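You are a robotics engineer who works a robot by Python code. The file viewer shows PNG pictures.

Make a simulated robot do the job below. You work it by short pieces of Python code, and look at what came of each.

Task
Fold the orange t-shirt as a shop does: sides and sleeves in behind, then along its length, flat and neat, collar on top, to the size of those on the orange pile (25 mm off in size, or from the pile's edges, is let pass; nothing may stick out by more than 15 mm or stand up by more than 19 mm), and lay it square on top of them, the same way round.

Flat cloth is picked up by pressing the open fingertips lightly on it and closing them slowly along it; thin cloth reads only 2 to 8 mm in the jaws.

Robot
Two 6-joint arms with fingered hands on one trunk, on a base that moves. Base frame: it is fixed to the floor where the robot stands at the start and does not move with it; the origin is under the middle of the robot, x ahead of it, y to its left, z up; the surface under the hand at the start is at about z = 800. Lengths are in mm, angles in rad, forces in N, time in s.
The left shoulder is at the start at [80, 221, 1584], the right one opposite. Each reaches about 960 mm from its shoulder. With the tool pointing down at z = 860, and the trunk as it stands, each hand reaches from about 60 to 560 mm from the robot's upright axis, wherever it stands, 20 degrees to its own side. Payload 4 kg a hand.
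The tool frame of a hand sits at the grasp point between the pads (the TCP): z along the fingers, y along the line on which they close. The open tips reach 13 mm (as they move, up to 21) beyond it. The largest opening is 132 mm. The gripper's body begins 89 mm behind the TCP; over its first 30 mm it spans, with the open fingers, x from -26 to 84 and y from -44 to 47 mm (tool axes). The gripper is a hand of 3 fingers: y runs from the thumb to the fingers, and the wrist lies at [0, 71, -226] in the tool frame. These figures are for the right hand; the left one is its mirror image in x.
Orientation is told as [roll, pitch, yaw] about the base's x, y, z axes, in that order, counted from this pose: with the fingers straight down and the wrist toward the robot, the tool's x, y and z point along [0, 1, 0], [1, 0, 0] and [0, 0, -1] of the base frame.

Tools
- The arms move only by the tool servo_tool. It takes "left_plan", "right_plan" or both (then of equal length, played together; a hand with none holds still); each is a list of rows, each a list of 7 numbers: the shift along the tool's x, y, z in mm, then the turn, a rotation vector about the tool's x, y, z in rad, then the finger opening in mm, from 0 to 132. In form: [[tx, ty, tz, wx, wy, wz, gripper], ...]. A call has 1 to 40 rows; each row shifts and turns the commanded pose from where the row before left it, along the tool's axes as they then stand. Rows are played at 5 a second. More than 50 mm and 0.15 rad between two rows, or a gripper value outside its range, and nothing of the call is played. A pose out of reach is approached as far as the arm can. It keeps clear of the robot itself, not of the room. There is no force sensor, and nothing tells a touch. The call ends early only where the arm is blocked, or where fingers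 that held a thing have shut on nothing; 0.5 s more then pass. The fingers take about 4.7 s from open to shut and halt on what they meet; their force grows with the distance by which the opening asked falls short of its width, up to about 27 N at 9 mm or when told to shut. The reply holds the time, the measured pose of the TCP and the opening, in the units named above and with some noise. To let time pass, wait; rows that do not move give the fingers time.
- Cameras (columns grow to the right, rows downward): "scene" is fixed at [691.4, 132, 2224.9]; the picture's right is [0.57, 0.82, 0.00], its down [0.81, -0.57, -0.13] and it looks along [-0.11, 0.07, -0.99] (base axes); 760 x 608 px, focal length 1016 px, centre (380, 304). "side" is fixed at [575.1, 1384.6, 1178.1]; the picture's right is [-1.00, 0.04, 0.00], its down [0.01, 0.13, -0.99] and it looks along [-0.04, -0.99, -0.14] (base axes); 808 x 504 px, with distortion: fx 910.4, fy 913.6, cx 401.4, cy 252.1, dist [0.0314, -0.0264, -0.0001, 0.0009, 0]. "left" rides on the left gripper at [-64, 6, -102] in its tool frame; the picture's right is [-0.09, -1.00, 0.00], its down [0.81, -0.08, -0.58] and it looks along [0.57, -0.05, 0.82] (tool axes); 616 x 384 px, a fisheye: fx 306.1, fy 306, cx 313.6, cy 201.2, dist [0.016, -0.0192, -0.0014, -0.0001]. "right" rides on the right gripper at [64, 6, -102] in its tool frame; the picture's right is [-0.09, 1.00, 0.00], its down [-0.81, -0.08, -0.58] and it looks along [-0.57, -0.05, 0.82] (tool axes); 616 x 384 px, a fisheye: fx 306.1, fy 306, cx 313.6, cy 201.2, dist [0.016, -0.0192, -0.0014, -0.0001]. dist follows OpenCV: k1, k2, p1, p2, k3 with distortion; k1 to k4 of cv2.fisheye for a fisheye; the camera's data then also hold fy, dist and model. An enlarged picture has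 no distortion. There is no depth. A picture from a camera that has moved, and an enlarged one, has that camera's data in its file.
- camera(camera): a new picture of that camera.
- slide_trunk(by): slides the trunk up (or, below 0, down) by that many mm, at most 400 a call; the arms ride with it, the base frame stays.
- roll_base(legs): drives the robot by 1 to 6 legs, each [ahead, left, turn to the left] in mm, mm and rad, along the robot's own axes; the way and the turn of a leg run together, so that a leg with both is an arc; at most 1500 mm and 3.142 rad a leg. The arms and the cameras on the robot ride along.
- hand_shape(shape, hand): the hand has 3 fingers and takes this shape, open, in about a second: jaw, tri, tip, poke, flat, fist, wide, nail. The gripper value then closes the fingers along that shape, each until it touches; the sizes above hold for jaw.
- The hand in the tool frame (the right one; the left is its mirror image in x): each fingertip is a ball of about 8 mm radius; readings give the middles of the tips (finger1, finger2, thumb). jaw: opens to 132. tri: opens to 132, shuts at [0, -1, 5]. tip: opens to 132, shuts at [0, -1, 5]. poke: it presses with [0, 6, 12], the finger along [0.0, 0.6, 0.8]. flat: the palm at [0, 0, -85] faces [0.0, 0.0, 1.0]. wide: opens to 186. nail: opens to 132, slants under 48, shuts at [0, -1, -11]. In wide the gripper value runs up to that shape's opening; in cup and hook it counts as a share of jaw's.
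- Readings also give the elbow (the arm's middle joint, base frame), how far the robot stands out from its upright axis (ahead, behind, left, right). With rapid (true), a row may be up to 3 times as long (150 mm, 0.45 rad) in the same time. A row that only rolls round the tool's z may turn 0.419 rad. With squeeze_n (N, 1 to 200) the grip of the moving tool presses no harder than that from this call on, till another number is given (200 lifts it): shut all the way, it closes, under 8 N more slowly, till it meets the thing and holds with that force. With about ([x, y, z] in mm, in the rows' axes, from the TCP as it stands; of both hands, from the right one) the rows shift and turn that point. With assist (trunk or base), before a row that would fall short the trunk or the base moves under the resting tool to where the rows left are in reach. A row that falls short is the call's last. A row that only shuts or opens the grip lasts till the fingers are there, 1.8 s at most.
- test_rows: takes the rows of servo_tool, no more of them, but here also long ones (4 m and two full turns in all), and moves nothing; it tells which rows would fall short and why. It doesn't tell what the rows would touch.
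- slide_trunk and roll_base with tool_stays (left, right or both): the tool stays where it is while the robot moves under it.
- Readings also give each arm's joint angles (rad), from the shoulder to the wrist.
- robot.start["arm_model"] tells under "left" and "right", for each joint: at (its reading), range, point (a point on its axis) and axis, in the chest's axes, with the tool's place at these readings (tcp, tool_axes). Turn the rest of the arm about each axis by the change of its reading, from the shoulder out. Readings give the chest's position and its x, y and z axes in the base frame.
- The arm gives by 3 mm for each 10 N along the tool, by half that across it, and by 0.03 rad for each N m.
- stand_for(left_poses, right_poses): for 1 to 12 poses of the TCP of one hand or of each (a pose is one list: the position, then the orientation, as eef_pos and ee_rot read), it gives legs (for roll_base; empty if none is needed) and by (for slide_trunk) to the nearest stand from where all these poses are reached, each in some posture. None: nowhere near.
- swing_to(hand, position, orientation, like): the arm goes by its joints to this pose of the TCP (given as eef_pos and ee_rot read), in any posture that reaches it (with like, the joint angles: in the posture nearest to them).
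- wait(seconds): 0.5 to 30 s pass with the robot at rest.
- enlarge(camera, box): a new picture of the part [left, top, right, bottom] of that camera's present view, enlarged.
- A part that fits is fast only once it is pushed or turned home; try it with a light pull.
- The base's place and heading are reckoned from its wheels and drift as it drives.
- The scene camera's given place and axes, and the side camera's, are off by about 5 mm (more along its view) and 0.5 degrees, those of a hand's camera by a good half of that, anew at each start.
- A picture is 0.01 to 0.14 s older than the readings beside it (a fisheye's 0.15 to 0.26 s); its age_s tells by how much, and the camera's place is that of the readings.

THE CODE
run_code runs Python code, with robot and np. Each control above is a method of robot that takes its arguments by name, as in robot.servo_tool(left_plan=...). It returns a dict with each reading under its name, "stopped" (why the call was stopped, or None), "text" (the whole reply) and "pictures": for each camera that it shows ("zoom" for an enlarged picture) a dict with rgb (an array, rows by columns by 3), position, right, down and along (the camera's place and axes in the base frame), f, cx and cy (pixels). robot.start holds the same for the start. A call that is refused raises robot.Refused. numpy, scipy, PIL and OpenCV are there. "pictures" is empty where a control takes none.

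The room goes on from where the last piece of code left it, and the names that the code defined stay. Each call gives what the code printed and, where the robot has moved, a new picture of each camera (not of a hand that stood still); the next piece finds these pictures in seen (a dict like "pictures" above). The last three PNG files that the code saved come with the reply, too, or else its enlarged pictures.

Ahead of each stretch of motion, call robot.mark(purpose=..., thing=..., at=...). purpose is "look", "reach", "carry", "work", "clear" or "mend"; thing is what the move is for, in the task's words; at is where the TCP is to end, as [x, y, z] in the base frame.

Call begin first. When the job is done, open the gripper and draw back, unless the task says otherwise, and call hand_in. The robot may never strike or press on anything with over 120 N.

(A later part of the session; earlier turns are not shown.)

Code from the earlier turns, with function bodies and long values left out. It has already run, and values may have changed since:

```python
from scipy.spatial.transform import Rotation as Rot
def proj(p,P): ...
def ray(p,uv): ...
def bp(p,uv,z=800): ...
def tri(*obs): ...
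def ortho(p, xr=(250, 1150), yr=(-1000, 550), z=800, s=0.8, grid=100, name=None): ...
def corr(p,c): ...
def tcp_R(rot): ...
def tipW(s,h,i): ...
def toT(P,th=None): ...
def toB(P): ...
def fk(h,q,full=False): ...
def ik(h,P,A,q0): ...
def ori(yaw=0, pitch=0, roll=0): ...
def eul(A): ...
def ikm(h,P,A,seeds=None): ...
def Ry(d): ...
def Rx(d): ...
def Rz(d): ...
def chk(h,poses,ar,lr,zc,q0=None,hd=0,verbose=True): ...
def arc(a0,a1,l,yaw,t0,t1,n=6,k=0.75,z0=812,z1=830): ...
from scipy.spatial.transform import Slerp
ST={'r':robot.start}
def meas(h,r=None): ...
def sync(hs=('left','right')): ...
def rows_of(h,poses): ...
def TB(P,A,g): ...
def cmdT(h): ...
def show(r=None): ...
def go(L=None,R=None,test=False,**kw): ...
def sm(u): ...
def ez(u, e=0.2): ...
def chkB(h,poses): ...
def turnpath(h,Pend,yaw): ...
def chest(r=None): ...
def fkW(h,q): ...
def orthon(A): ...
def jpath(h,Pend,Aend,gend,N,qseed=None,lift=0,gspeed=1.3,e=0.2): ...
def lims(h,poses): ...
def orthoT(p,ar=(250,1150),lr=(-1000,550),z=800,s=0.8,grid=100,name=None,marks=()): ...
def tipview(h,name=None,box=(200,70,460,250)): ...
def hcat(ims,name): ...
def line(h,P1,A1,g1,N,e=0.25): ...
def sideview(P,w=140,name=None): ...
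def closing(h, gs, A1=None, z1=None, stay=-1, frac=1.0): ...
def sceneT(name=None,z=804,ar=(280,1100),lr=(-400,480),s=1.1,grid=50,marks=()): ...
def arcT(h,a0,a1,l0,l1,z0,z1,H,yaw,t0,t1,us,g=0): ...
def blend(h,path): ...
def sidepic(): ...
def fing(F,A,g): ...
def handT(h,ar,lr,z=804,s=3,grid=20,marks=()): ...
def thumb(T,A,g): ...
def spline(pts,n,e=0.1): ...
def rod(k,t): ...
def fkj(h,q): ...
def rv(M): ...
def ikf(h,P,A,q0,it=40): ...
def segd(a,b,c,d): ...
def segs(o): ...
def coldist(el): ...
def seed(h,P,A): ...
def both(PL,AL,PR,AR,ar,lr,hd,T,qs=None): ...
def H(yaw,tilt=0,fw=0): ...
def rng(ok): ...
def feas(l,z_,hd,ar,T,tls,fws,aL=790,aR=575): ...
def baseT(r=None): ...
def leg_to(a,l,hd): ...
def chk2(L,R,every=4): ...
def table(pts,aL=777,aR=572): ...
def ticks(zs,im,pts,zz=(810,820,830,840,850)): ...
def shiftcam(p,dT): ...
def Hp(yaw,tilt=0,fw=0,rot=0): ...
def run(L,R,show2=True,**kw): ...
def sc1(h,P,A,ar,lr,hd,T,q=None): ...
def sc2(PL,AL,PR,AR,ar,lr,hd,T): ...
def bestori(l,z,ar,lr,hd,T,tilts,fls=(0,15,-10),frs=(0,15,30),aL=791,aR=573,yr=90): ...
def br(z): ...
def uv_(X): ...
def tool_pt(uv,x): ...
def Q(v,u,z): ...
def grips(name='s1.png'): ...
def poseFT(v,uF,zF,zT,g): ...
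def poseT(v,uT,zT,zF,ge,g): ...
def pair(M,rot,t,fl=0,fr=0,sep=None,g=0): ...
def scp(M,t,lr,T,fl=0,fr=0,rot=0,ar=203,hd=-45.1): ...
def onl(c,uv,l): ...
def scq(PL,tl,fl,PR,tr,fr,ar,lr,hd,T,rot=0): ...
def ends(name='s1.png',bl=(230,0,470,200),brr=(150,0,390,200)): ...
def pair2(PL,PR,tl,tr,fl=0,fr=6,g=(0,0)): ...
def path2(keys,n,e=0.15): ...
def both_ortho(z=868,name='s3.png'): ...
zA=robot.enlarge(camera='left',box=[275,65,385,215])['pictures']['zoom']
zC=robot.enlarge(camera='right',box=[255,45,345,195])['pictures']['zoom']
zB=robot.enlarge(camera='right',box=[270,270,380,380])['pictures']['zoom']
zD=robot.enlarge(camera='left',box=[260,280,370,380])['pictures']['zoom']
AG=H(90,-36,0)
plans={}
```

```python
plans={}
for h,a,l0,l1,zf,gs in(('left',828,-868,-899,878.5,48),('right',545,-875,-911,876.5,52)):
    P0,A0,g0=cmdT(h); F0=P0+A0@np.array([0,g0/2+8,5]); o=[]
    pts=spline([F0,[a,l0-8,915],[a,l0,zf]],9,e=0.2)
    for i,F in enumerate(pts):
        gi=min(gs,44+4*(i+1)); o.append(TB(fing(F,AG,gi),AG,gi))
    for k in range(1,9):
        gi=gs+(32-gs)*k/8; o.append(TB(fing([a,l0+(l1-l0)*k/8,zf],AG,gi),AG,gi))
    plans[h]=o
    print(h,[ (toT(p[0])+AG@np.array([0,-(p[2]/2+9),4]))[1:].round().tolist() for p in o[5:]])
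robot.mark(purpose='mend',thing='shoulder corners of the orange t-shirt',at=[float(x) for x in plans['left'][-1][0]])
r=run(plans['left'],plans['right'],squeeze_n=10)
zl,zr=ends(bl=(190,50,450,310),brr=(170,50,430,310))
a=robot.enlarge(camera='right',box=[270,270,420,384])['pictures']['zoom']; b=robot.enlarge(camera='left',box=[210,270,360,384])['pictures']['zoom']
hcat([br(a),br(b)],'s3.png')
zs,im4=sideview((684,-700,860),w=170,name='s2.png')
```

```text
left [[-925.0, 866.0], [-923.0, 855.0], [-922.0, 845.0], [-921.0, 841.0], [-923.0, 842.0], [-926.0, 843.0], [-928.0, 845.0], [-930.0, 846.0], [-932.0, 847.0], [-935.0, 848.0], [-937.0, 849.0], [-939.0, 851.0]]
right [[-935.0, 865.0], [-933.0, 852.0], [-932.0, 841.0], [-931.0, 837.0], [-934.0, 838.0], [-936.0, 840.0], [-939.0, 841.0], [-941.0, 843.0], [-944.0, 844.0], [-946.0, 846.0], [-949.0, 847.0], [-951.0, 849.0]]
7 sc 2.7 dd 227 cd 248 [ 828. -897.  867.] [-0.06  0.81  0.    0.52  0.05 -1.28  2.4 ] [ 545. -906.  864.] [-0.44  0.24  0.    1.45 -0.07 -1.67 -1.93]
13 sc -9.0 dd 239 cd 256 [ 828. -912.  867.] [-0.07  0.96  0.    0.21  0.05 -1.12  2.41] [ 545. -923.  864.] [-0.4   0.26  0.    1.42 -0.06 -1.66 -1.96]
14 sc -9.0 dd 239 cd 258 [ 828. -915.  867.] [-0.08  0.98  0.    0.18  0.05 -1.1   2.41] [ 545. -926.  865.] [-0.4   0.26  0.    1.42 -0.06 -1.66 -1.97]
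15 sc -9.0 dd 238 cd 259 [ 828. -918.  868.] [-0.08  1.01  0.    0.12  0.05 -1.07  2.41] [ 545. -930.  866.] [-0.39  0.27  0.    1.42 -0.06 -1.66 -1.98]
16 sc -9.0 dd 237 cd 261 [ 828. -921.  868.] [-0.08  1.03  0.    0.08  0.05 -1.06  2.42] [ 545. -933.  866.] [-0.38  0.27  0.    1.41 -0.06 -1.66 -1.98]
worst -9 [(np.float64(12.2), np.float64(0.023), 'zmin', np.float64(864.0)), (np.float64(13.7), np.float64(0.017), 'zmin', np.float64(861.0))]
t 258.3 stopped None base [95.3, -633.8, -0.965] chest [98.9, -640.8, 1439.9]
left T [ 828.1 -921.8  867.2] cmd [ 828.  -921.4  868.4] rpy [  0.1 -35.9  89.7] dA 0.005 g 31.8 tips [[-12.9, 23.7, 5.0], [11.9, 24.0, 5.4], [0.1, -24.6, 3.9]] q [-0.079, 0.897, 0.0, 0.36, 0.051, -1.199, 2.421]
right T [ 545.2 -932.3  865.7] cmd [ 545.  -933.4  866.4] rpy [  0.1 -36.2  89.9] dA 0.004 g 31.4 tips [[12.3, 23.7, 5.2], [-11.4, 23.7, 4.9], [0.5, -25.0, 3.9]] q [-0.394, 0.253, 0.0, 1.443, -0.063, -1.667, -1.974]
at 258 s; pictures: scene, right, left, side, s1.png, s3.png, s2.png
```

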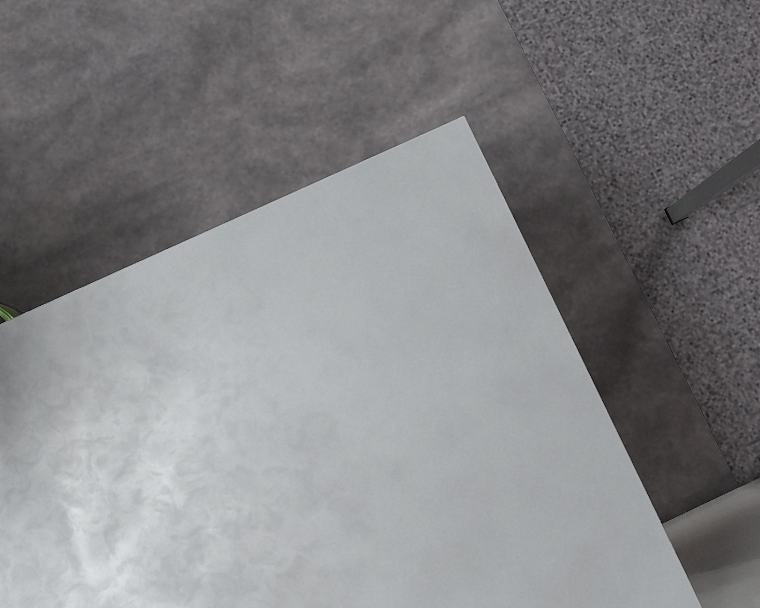

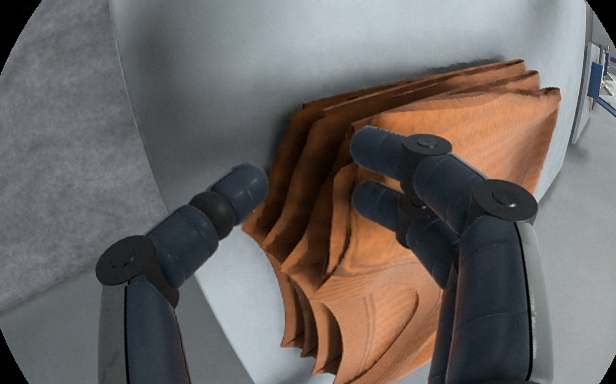

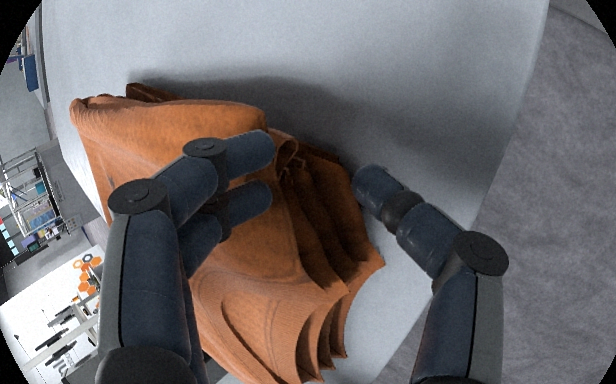

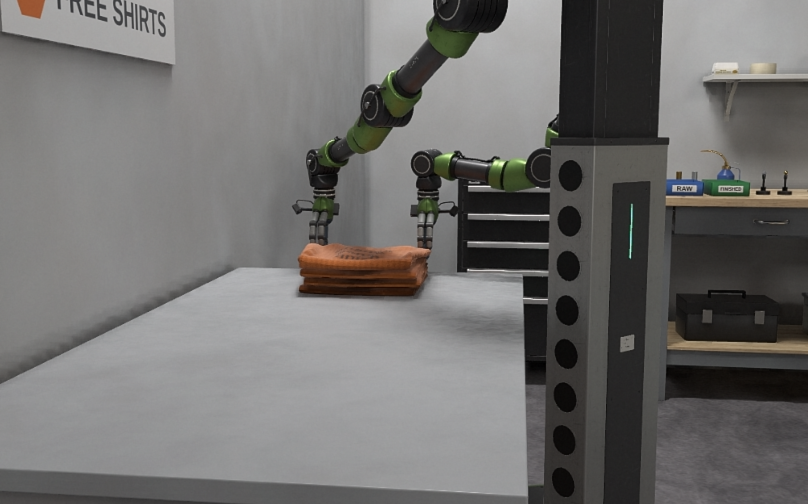

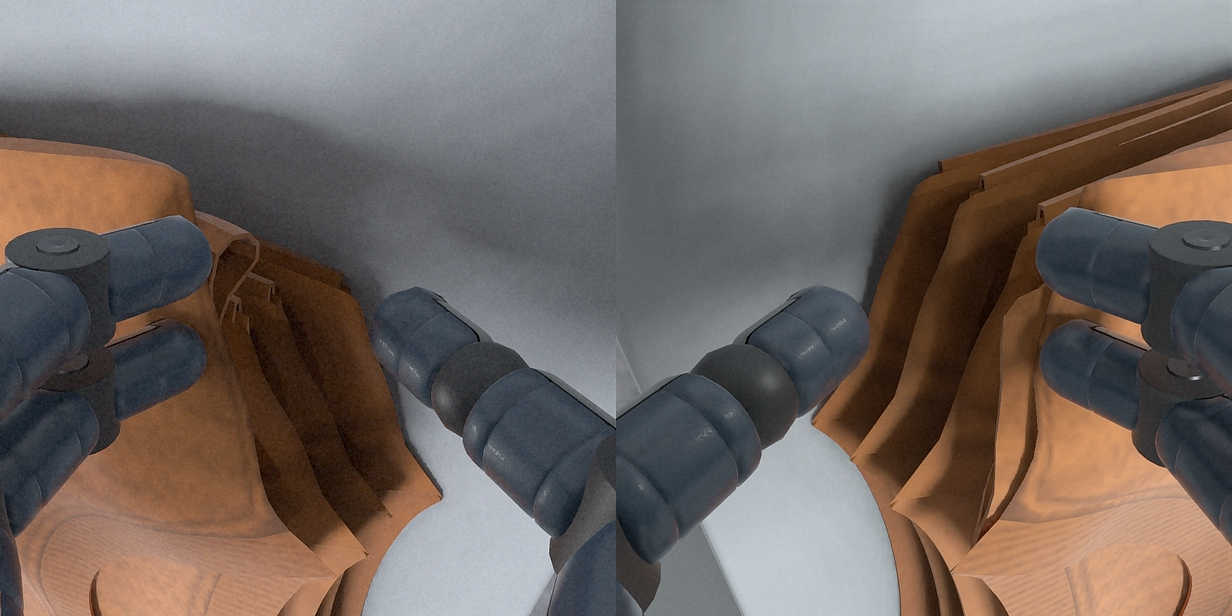

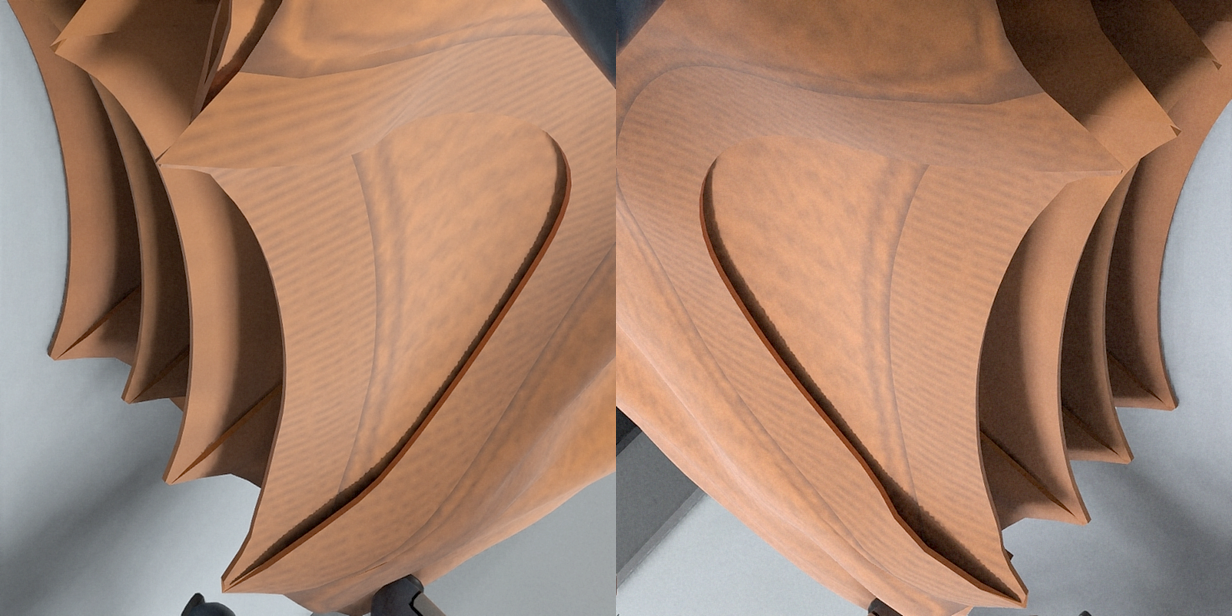

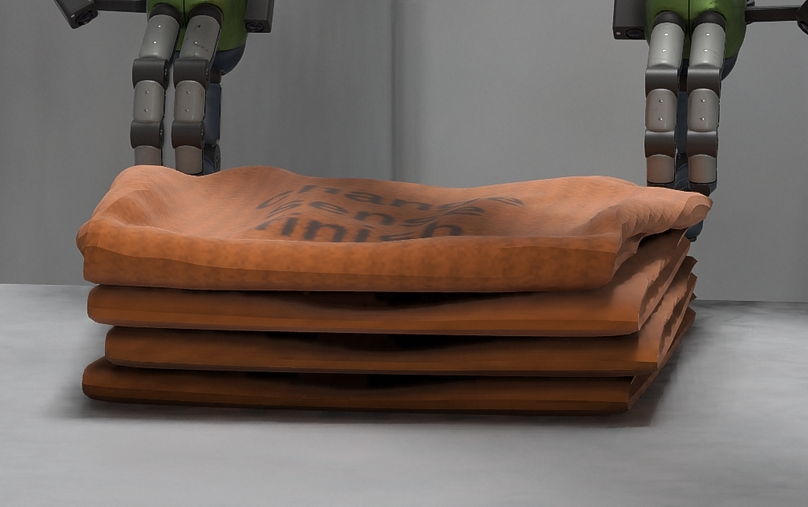

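```python
ar,lr,hd=baseT(); T=1440
for rf,rn in ((30,-33),(22,-30)):
  for t in (-32,-38):
    AL=Hp(90,t,0,rf); AR=Hp(90,t,0,rn)
    print(rf,rn,t,['%.1f(%.1f/%.1f/%.0f)'%sc2(pl,AL,pr,AR,ar,lr,hd,T) for pl,pr in (((850,-895,875),(525,-900,872)),((838,-872,878),(538,-880,874)))], sc1('left',(838,-872,878),AL,ar,lr,hd,T)[1].round(2))
    for th,rel,z in ((25,-150,1000),(45,-300,1000),(70,-300,900),(75,-265,830)):
        print('    ',th,rel,z,'%.1f(%.1f/%.1f/%.0f)'%sc2((838,lr+rel,z),Rx(-th)@AL,(538,lr+rel,z),Rx(-th)@AR,ar,lr,hd,T))
```

```text
30 -33 -32 ['-0.4(-0.4/2.0/300)', '1.7(1.7/1.9/258)'] [ 0.04  0.73  0.    0.71  0.04 -1.31  2.83]
     25 -150 1000 -2.5(2.9/-2.5/154)
     45 -300 1000 0.0(2.9/0.0/197)
     70 -300 900 0.6(8.9/1.1/165)
     75 -265 830 0.7(5.2/0.7/207)
30 -33 -38 ['-9.0(-9.0/2.5/0)', '-0.4(-0.4/2.4/301)'] [ 0.03  0.97  0.    0.21  0.01 -1.15  2.84]
     25 -150 1000 -2.0(2.3/-2.0/169)
     45 -300 1000 0.4(2.7/0.4/212)
     70 -300 900 1.0(8.4/1.8/175)
     75 -265 830 1.5(5.4/1.5/214)
22 -30 -32 ['1.0(1.0/2.1/286)', '2.0(3.0/2.0/252)'] [ 0.03  0.72  0.    0.74  0.06 -1.33  2.7 ]
     25 -150 1000 -2.4(2.8/-2.4/154)
     45 -300 1000 0.1(4.1/0.1/197)
     70 -300 900 0.4(9.2/1.1/159)
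     75 -265 830 0.8(5.9/0.8/196)
22 -30 -38 ['-9.0(-9.0/2.5/0)', '1.3(1.3/2.5/284)'] [ 0.02  0.89  0.    0.38  0.02 -1.24  2.72]
     25 -150 1000 -1.9(2.2/-1.9/169)
     45 -300 1000 0.4(3.9/0.4/211)
     70 -300 900 0.8(8.9/1.8/170)
     75 -265 830 1.5(6.3/1.5/199)
at 258 s; pictures: none, as the robot has not moved
```

```python
CC_={'left':np.array([849,-893,0.]),'right':np.array([525,-900,0.])}; RO={'left':24,'right':-32}; ZT={'left':854.,'right':850.}
AGs={h:Hp(90,-36,0,RO[h]) for h in RO}; DD={h:Rz(RO[h])@np.array([0,1.,0]) for h in RO}
plans={}
for h in('left','right'):
    P0,A0,g0=cmdT(h); P1=thumb(CC_[h]-17*DD[h]+[0,0,ZT[h]+35],AGs[h],44); sl=Slerp([0,1],Rot.from_matrix([A0,AGs[h]]))
    pts=spline([P0,P0+[0,2,22],P1+[0,0,2],P1],9,e=0.15) if False else spline([P0,P0*0.75+P1*0.25+[0,0,16],P1],9,e=0.15)
    plans[h]=[TB(p,sl(min(1,float(ez((i+1)/9,0.3)))).as_matrix(),g0+(44-g0)*(i+1)/9) for i,p in enumerate(pts)]
robot.mark(purpose='mend',thing='shoulder corners of the orange t-shirt',at=[float(x) for x in plans['left'][-1][0]-[0,0,35]])
r=run(plans['left'],plans['right'])
if r and not r['stopped']:
    zl,zr=ends(bl=(190,50,450,310),brr=(170,50,430,310))
    iL=handT('left',(780,900),(-950,-830),z=878,s=5); iR=handT('right',(480,600),(-950,-830),z=872,s=5); hcat([iL,iR],'s3.png')
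    zs,im4=sideview((684,-700,860),w=170,name='s2.png')
```

```text
0 sc -9.0 dd 244 cd 259 [ 828. -921.  872.] [-0.08  0.93  0.    0.31  0.05 -1.18  2.43] [ 545. -933.  870.] [-0.38  0.26  0.    1.43 -0.06 -1.67 -1.97]
1 sc -9.0 dd 247 cd 255 [ 829. -919.  879.] [-0.07  0.98  0.    0.22  0.05 -1.14  2.46] [ 544. -931.  878.] [-0.38  0.25  0.    1.47 -0.07 -1.7  -1.92]
2 sc -0.4 dd 255 cd 249 [ 830. -917.  887.] [-0.06  0.99  0.    0.21  0.05 -1.15  2.52] [ 543. -928.  885.] [-0.39  0.23  0.    1.52 -0.07 -1.74 -1.84]
3 sc -0.8 dd 266 cd 242 [ 832. -914.  894.] [-0.05  1.02  0.    0.17  0.04 -1.13  2.57] [ 541. -924.  892.] [-0.39  0.21  0.    1.57 -0.07 -1.77 -1.75]
4 sc -1.8 dd 280 cd 233 [ 835. -909.  899.] [-0.04  1.08  0.    0.07  0.04 -1.09  2.62] [ 539. -919.  897.] [-0.39  0.18  0.    1.62 -0.07 -1.8  -1.66]
5 sc -9.0 dd 295 cd 224 [ 838. -904.  903.] [-0.02  1.11  0.    0.05  0.04 -1.06  2.67] [ 536. -913.  901.] [-0.41  0.15  0.    1.67 -0.07 -1.83 -1.56]
6 sc -9.0 dd 440 cd 97 [ 841. -897.  907.] [-0.02  4.72  0.    0.05 -0.01  2.85  2.71] [ 533. -905.  903.] [-0.42  0.12  0.    1.72 -0.07 -1.85 -1.47]
7 sc -9.0 dd 347 cd 207 [ 845. -890.  909.] [ 0.01 13.9   0.    0.05  0.03 11.69  2.73] [ 529. -898.  906.] [-0.43  0.1   0.    1.75 -0.07 -1.87 -1.4 ]
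8 sc -9.0 dd 440 cd 89 [ 847. -888.  910.] [ 0.   22.62  0.    0.05 -0.   20.6   2.75] [ 528. -895.  906.] [-0.44  0.09  0.    1.77 -0.07 -1.87 -1.38]
worst -9 [(np.float64(8.2), np.float64(0.066), 'zmin', np.float64(872.0)), (np.float64(8.4), np.float64(0.089), 'zmin', np.float64(870.0))]
t 261.8 stopped None base [95.3, -633.8, -0.965] chest [98.8, -640.4, 1439.9]
left T [ 846.8 -887.3  910.2] cmd [ 846.7 -887.8  910.5] rpy [ -0.1 -36.2 114. ] dA 0.004 g 42.9 tips [[-11.6, 29.4, 5.0], [12.4, 30.2, 5.1], [0.3, -31.5, 4.9]] q [0.021, 0.815, 0.0, 0.648, 0.023, -1.4, 2.756]
right T [ 528.1 -894.7  905.2] cmd [ 528.  -895.1  906.5] rpy [ -0.1 -35.9  58.3] dA 0.004 g 42.9 tips [[12.1, 29.9, 4.8], [-12.3, 29.9, 5.9], [0.2, -31.5, 4.2]] q [-0.454, 0.072, 0.0, 1.791, -0.075, -1.873, -1.375]
at 262 s; pictures: scene, right, left, side, s1.png, s3.png, s2.png
```

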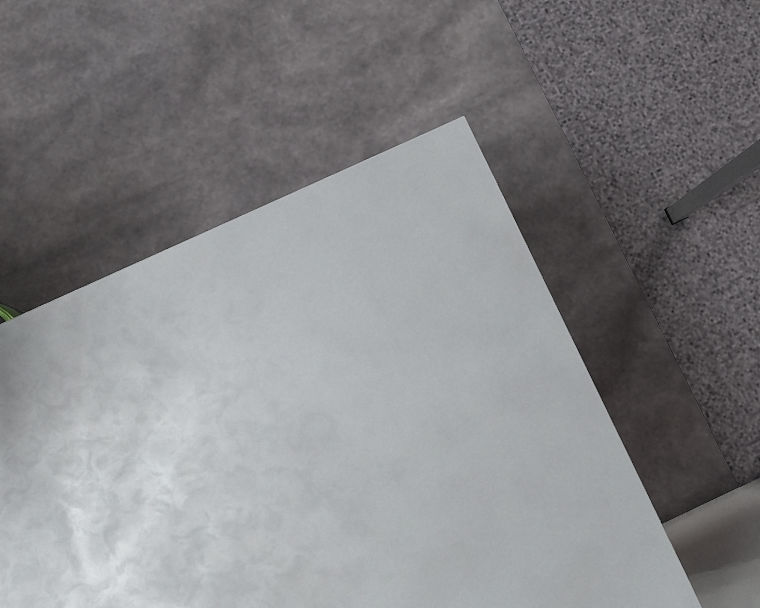

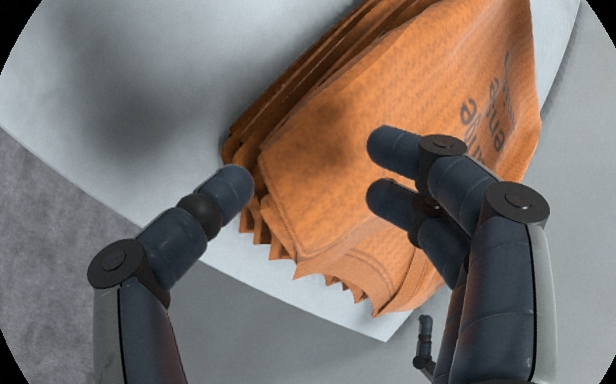

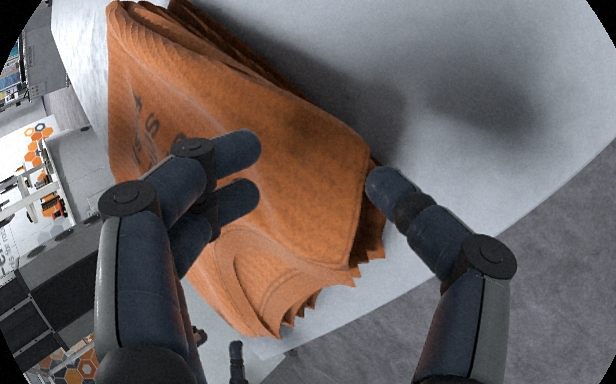

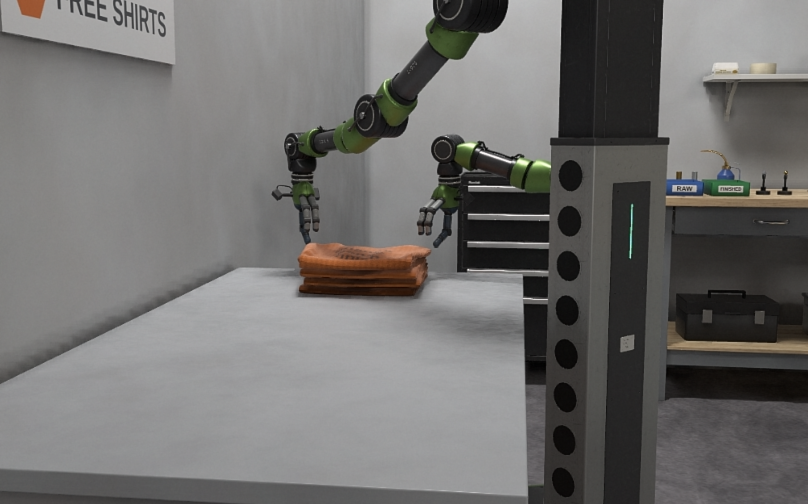

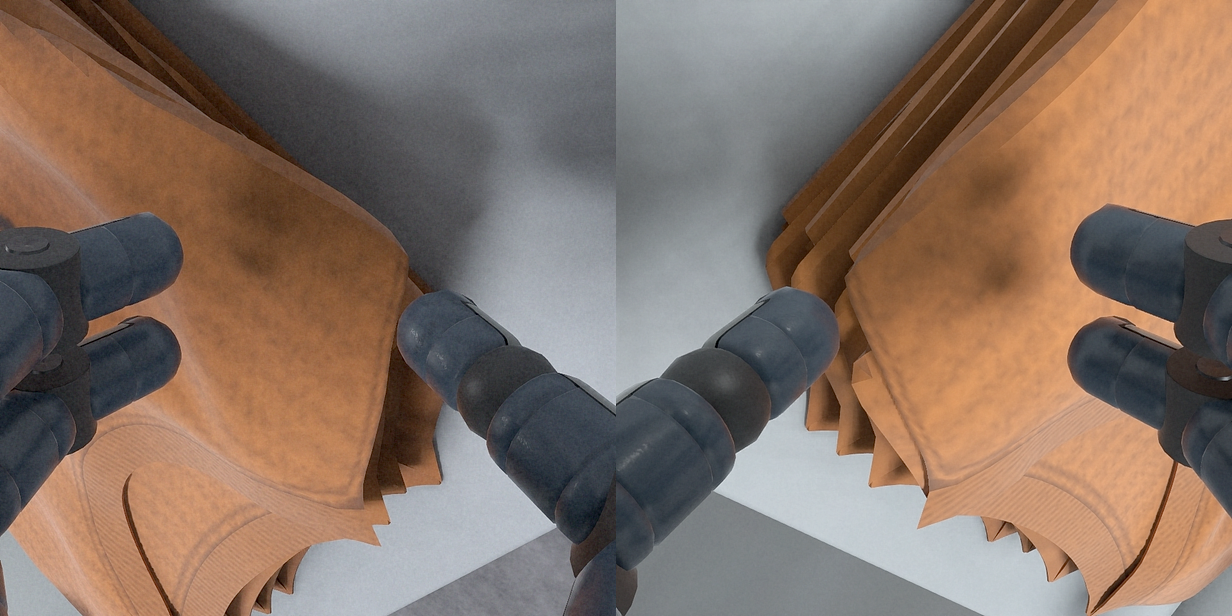

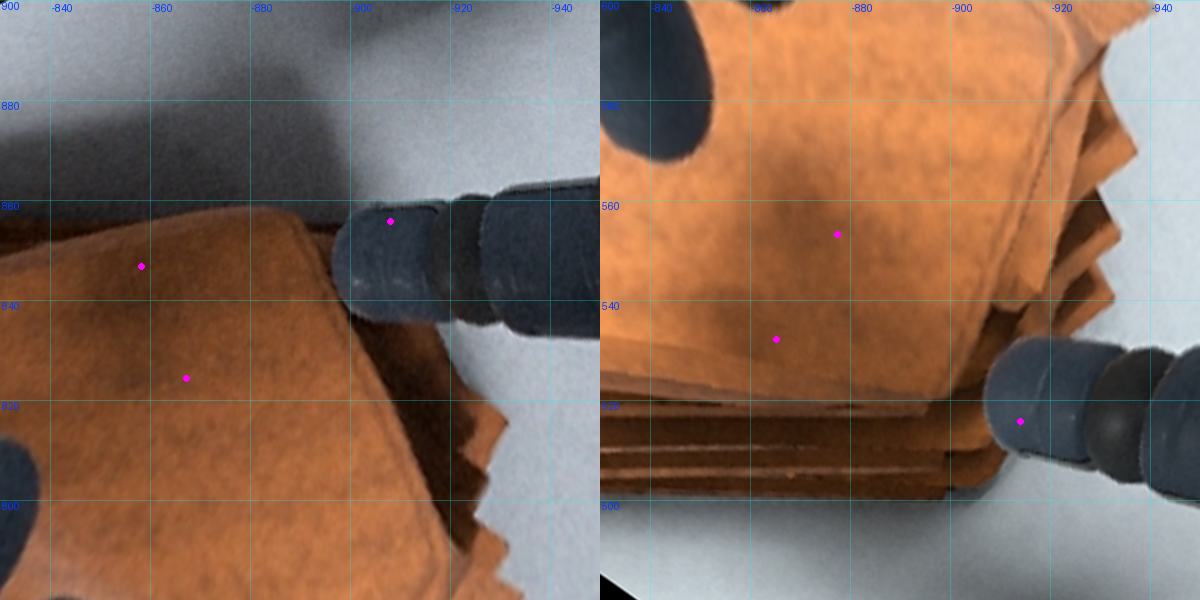

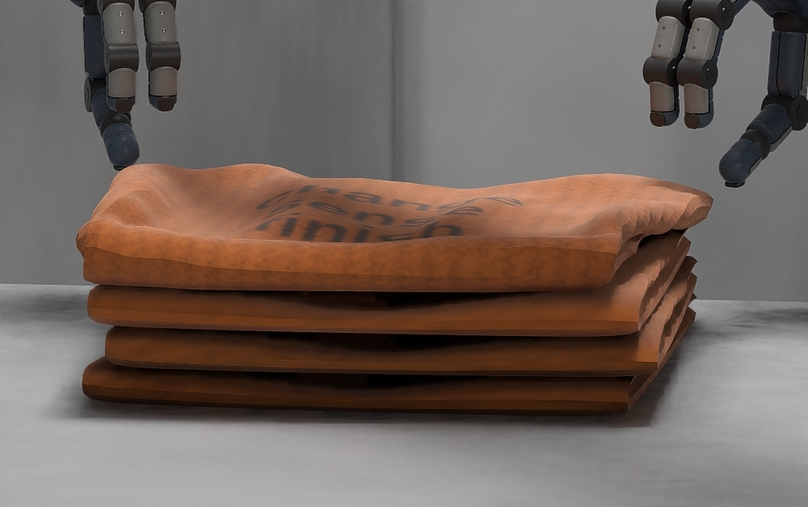

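```python
zl0,zr0=zl,zr
r=robot.slide_trunk(by=-36); ST['r']=r; sync(); show()
zl,zr=ends(bl=(230,70,450,290),brr=(170,70,390,290))
zs,im4=sideview((684,-890,860),w=170,name='s2.png')
for h in('left','right'): print([toT(tipW(ST['r'],h,i)).round(1) for i in range(3)])
```

```text
t 262.7 stopped None base [95.3, -633.9, -0.965] chest [99.1, -640.8, 1403.1]
left T [ 846.6 -887.9  873.9] cmd [ 846.6 -887.9  873.9] rpy [ -0.1 -36.2 114. ] dA 0.000 g 42.9 tips [[-11.6, 29.4, 5.0], [12.4, 30.2, 5.1], [0.3, -31.5, 4.9]] q [0.019, 0.813, 0.0, 0.654, 0.023, -1.403, 2.758]
right T [ 528.3 -894.6  870.3] cmd [ 528.3 -894.6  870.3] rpy [ -0.1 -35.9  58.3] dA 0.000 g 42.9 tips [[12.1, 29.9, 4.8], [-12.3, 29.9, 5.9], [0.2, -31.5, 4.2]] q [-0.454, 0.072, 0.0, 1.796, -0.075, -1.878, -1.375]
[array([ 846.4, -858.8,  887.3]), array([ 824.2, -867.9,  887.6]), array([ 855.5, -908.6,  851.3])]
[array([ 532.2, -865.3,  883.9]), array([ 553.3, -877.6,  883.1]), array([ 516. , -914.1,  848.4])]
at 263 s; pictures: scene, right, left, side, s1.png, s2.png
```

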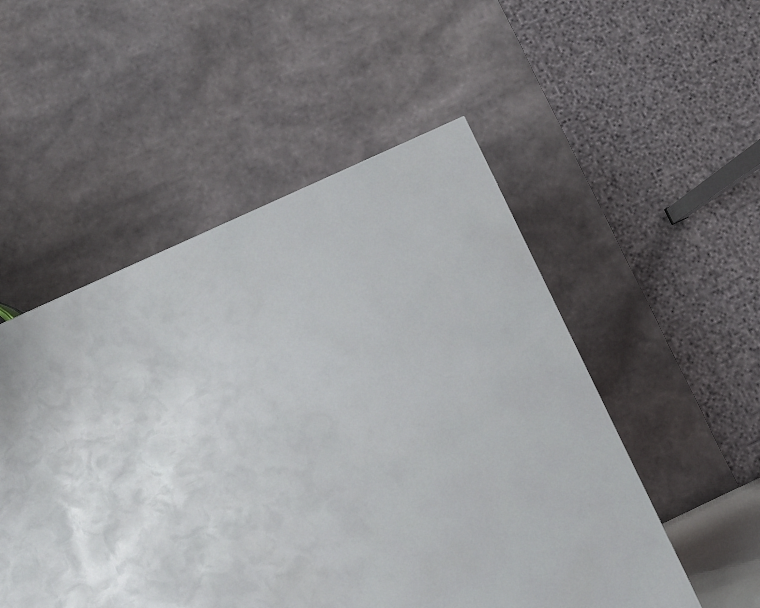

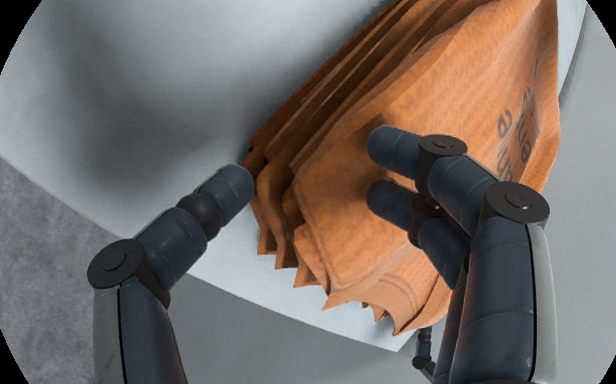

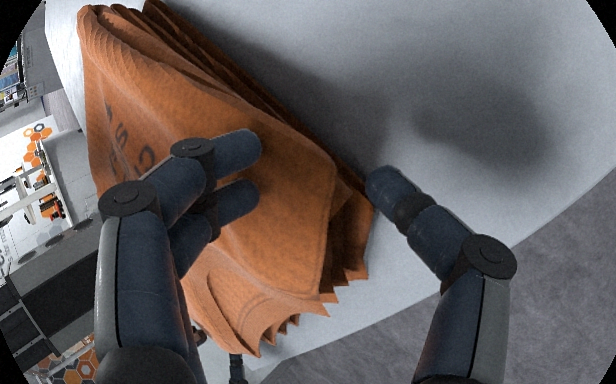

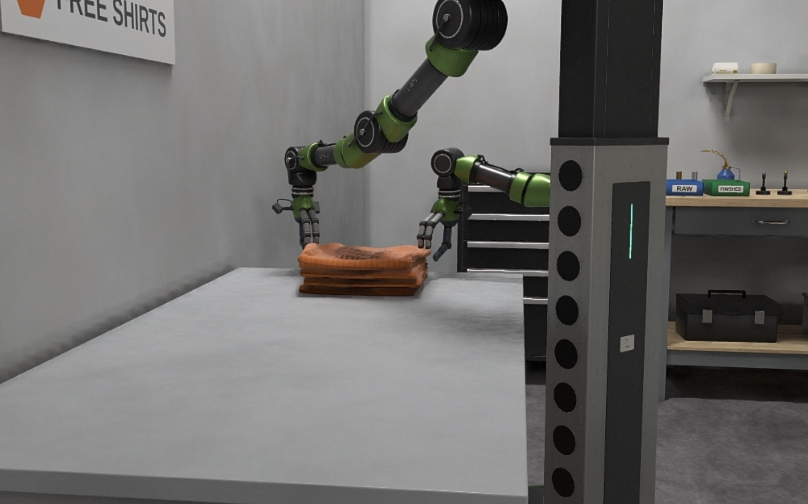

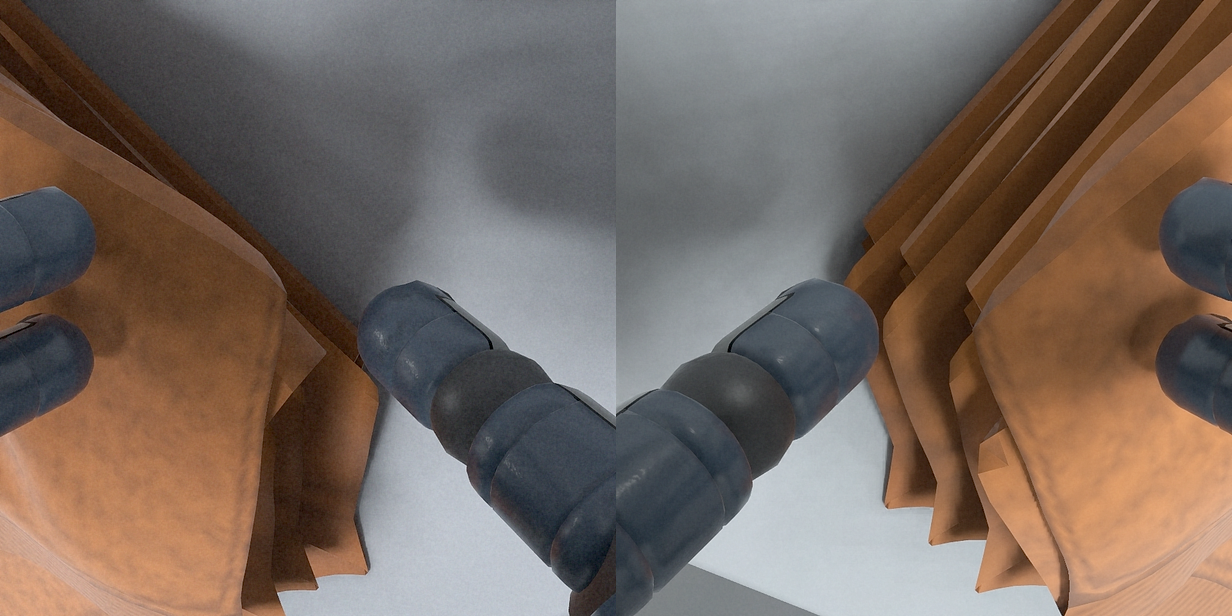

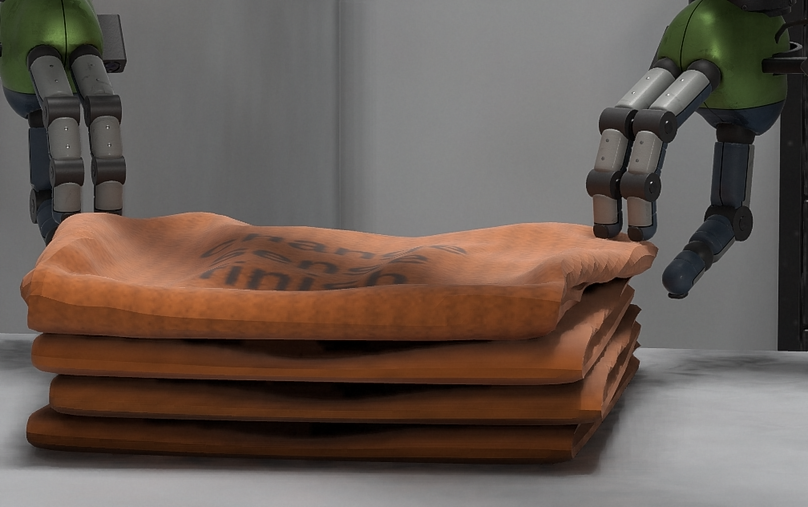

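```python
for nm,o in (('far corner',[(zl0,(408,258)),(zl,(286,291))]),('far neck',[(zl0,(362,508)),(zl,(241,614))]),('near corner',[(zr0,(230,278)),(zr,(357,328))]),('near hem',[(zr0,(237,362)),(zr,(363,447))]),('pile near corner',[(zr0,(232,255)),(zr,(352,283))])):
    X,e=tri(*o); print(nm,toT(X).round(1),np.round(e,1))
for z_ in (855,860,865): print(z_,'far hem',toT(bp(zl,(326,352),z_)).round(1),toT(bp(zl,(288,308),z_)).round(1))
for l in (-897,): print(onl(zs,(656,250),l),onl(zs,(645,274),l),onl(zs,(680,277),-914),onl(zs,(630,283),l))
```

```text
far corner [ 834.2 -882.7  839.7] [0.4 0.4]
far neck [ 741.1 -926.8  839.3] [1.4 1.4]
near corner [ 535.8 -897.9  849.9] [0.2 0.2]
near hem [ 550.3 -914.1  856.7] [0. 0.]
pile near corner [ 543.4 -890.5  830.7] [0.8 0.8]
855 far hem [ 842.5 -898.5  855. ] [ 843.7 -888.2  855. ]
860 far hem [ 846.6 -899.1  860. ] [ 847.7 -889.3  860. ]
865 far hem [ 850.6 -899.8  865. ] [ 851.7 -890.4  865. ]
[ 544.2 -897.   863.6] [ 550.2 -897.   850.1] [ 532.3 -914.   846.5] [ 558.5 -897.   844.9]
at 263 s; pictures: none, as the robot has not moved
```

```python
def poseTF(Tp,Fp,gcmd=None):
    Tp=np.array(Tp,float); Fp=np.array(Fp,float); d=Fp-Tp; n=np.linalg.norm(d); g=n-17
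    rot=np.degrees(np.arctan2(-d[0],d[1])); t=np.degrees(np.arcsin((d[2]+0.8)/n)); A=Hp(90,-t,0,rot)
    return TB(thumb(Tp,A,g),A,g if gcmd is None else gcmd)
TL=[(858,-903,853),(860,-896,857),(860,-890,862),(857,-885,866.5),(854,-881.5,868.5),(851,-877.5,870),(848,-873.5,871.5),(845,-869.5,872.5),(843.5,-867.5,873)]
FL=[(834,-857,887),(832,-851,886.5),(830,-846,885.5),(829,-843.5,884),(829,-844,884),(829,-844.5,884),(829,-845,884),(828.5,-845.5,884.5),(828.5,-845.5,885)]
TR=[(520,-908,848.5),(524,-902,849.5),(528,-896,851),(529.5,-894,856),(531,-892,860),(532.5,-889.5,863),(534,-887,865.5),(535.5,-885,867),(536,-884,867.5)]
FR=[(546,-867,883),(548,-864,883),(549,-863,883),(549,-863,882.5),(549,-863.5,882),(549,-863.5,882),(549,-864,882),(549,-864,882),(549,-864,882)]
L=[poseTF(a,b) for a,b in zip(TL,FL)]; R=[poseTF(a,b) for a,b in zip(TR,FR)]
for o in (L,R): o+= [(o[-1][0],o[-1][1],0)]*3
print([round(p[2]) for p in L],[round(p[2]) for p in R])
robot.mark(purpose='mend',thing='shoulder corners of the orange t-shirt',at=[float(x) for x in L[-1][0]])
r=run(L,R,squeeze_n=12)
zl,zr=ends(bl=(200,70,430,290),brr=(190,70,420,290))
zs,im4=sideview((684,-890,860),w=170,name='s2.png')
```

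```text
[45, 44, 41, 36, 31, 25, 19, 14, 12, 0, 0, 0] [43, 39, 34, 28, 23, 19, 15, 12, 11, 0, 0, 0]
7 sc 0.8 dd 262 cd 208 [ 838. -859.  883.] [ 0.08  0.55  0.    1.16  0.07 -1.45  2.88] [ 541. -876.  879.] [-0.52  0.12  0.    1.77 -0.13 -1.92 -1.31]
11 sc 0.8 dd 262 cd 208 [ 837. -858.  883.] [ 0.08  0.58  0.    1.12  0.06 -1.46  2.88] [ 541. -876.  879.] [-0.52  0.12  0.    1.77 -0.12 -1.92 -1.3 ]
worst 0.83 [(np.float64(7.1), np.float64(0.105), 'zmin', np.float64(874.0)), (np.float64(6.3), np.float64(0.058), 'zmin', np.float64(870.0))]
t 266.9 stopped None base [95.3, -633.8, -0.965] chest [98.7, -639.8, 1403.4]
left T [ 836.3 -856.8  882.9] cmd [ 836.8 -857.7  883.2] rpy [  0.1 -25.6 124.3] dA 0.007 g 5.2 tips [[-12.1, 7.0, 3.9], [12.1, 8.9, 4.0], [-0.5, -6.2, 1.0]] q [0.084, 0.545, 0.0, 1.185, 0.066, -1.485, 2.88]
right T [ 541.2 -875.7  878.1] cmd [ 541.4 -875.7  878.8] rpy [  0.3 -33.3  56.6] dA 0.005 g 7.0 tips [[12.2, 9.0, 4.0], [-12.9, 9.0, 4.1], [-0.2, -7.9, 2.3]] q [-0.532, 0.103, 0.0, 1.791, -0.119, -1.93, -1.29]
at 267 s; pictures: scene, right, left, side, s1.png, s2.png
```

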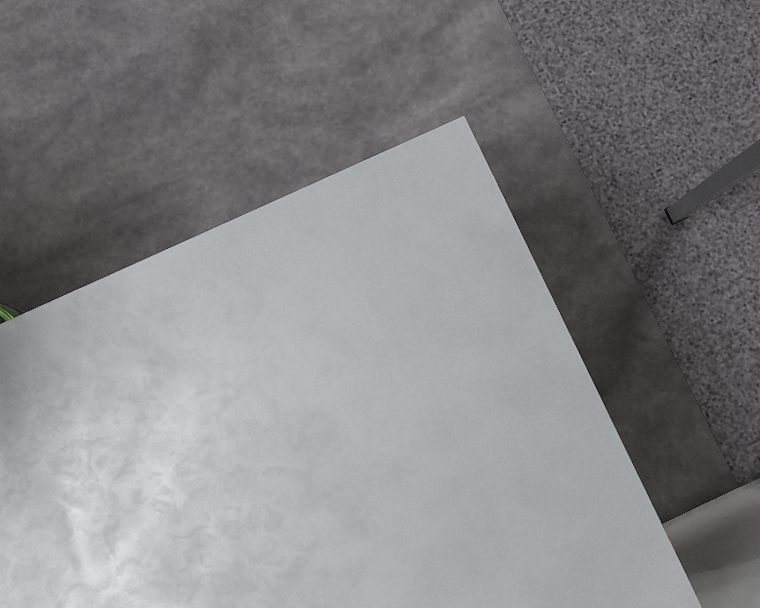

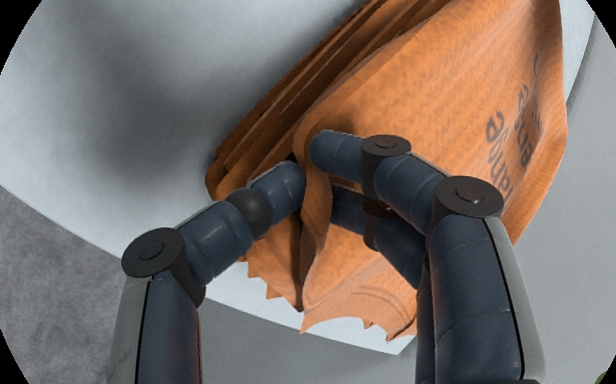

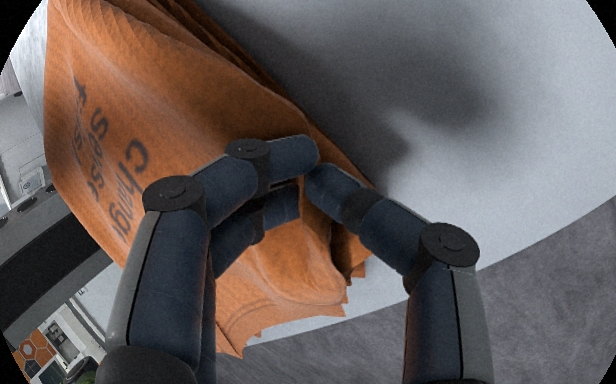

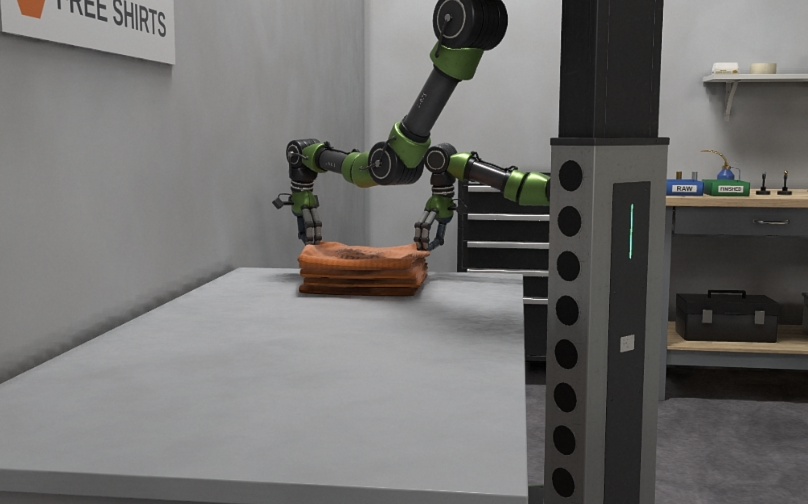

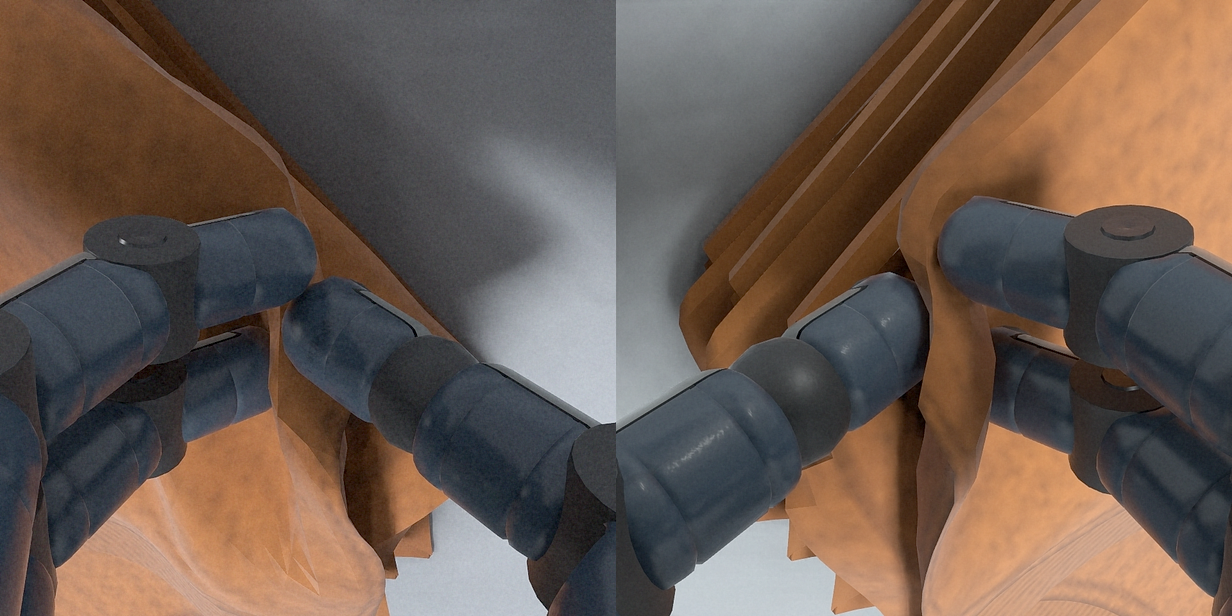

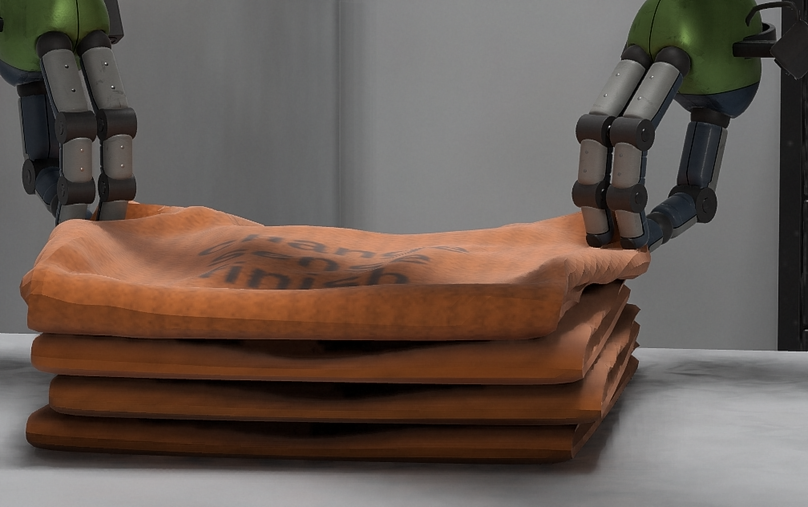

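```python
a=robot.enlarge(camera='left',box=[250,110,370,250])['pictures']['zoom']; b=robot.enlarge(camera='right',box=[370,280,480,380])['pictures']['zoom']
hcat([br(a),br(b)],'s1.png')
zs,im4=sideview((835,-860,880),w=60,name='s2.png')
```

```text
at 267 s; pictures: s1.png, s2.png
```

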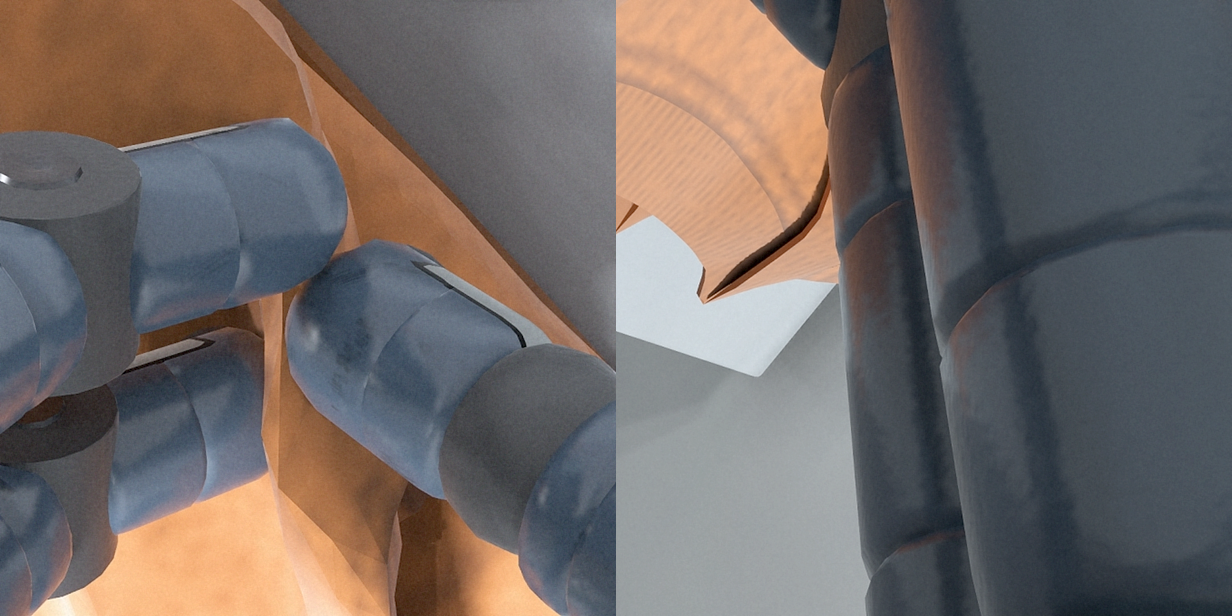

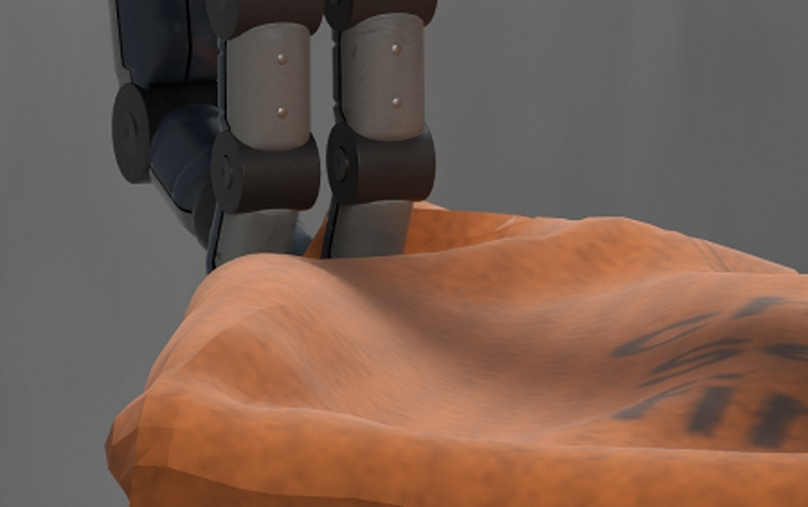

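```python
PL0,AL0,_=cmdT('left'); PR0,AR0,_=cmdT('right'); GR={'left':(PL0.copy(),AL0.copy()),'right':(PR0.copy(),AR0.copy())}
L=line('left',PL0+[0,22,62],Rx(-15)@AL0,0,9,e=0.3); R=line('right',PR0+[0,30,66],Ry(-6)@Rx(-15)@AR0,0,9,e=0.3)
robot.mark(purpose='mend',thing='top half of the orange t-shirt',at=[float(x) for x in L[-1][0]])
r=run(L,R)
zl,zr=ends(bl=(170,40,470,340),brr=(150,40,450,340))
zs,im4=sideview((684,-840,890),w=190,name='s2.png')
```

```text
7 sc -0.1 dd 245 cd 186 [ 837. -836.  943.] [ 0.19  0.46  0.    1.49  0.29 -1.57  2.84] [ 541. -847.  943.] [-0.73  0.07  0.    2.02 -0.39 -2.01 -1.21]
8 sc -0.1 dd 245 cd 186 [ 837. -836.  945.] [ 0.2   0.45  0.    1.5   0.3  -1.57  2.84] [ 541. -846.  945.] [-0.74  0.07  0.    2.03 -0.4  -2.02 -1.21]
worst -0.09 [(np.float64(10.4), np.float64(0.042), 'zmin', np.float64(885.0)), (np.float64(11.5), np.float64(0.045), 'zmin', np.float64(881.0))]
t 269.6 stopped None base [95.3, -633.8, -0.965] chest [98.8, -639.3, 1403.4]
left T [ 836.8 -834.9  944.9] cmd [ 836.8 -835.7  945.2] rpy [  8.8 -13.1 121.4] dA 0.006 g 4.8 tips [[-12.2, 5.8, 2.8], [12.1, 8.9, 4.0], [-0.5, -6.2, 1.0]] q [0.208, 0.435, 0.0, 1.543, 0.304, -1.587, 2.838]
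right T [ 541.7 -846.   942.9] cmd [ 541.4 -845.7  944.8] rpy [-14.6 -23.3  63. ] dA 0.005 g 4.4 tips [[12.2, 6.5, 4.1], [-11.9, 8.4, 4.5], [0.6, -7.7, 1.6]] q [-0.75, 0.058, 0.0, 2.046, -0.4, -2.012, -1.194]
at 270 s; pictures: scene, right, left, side, s1.png, s2.png
```

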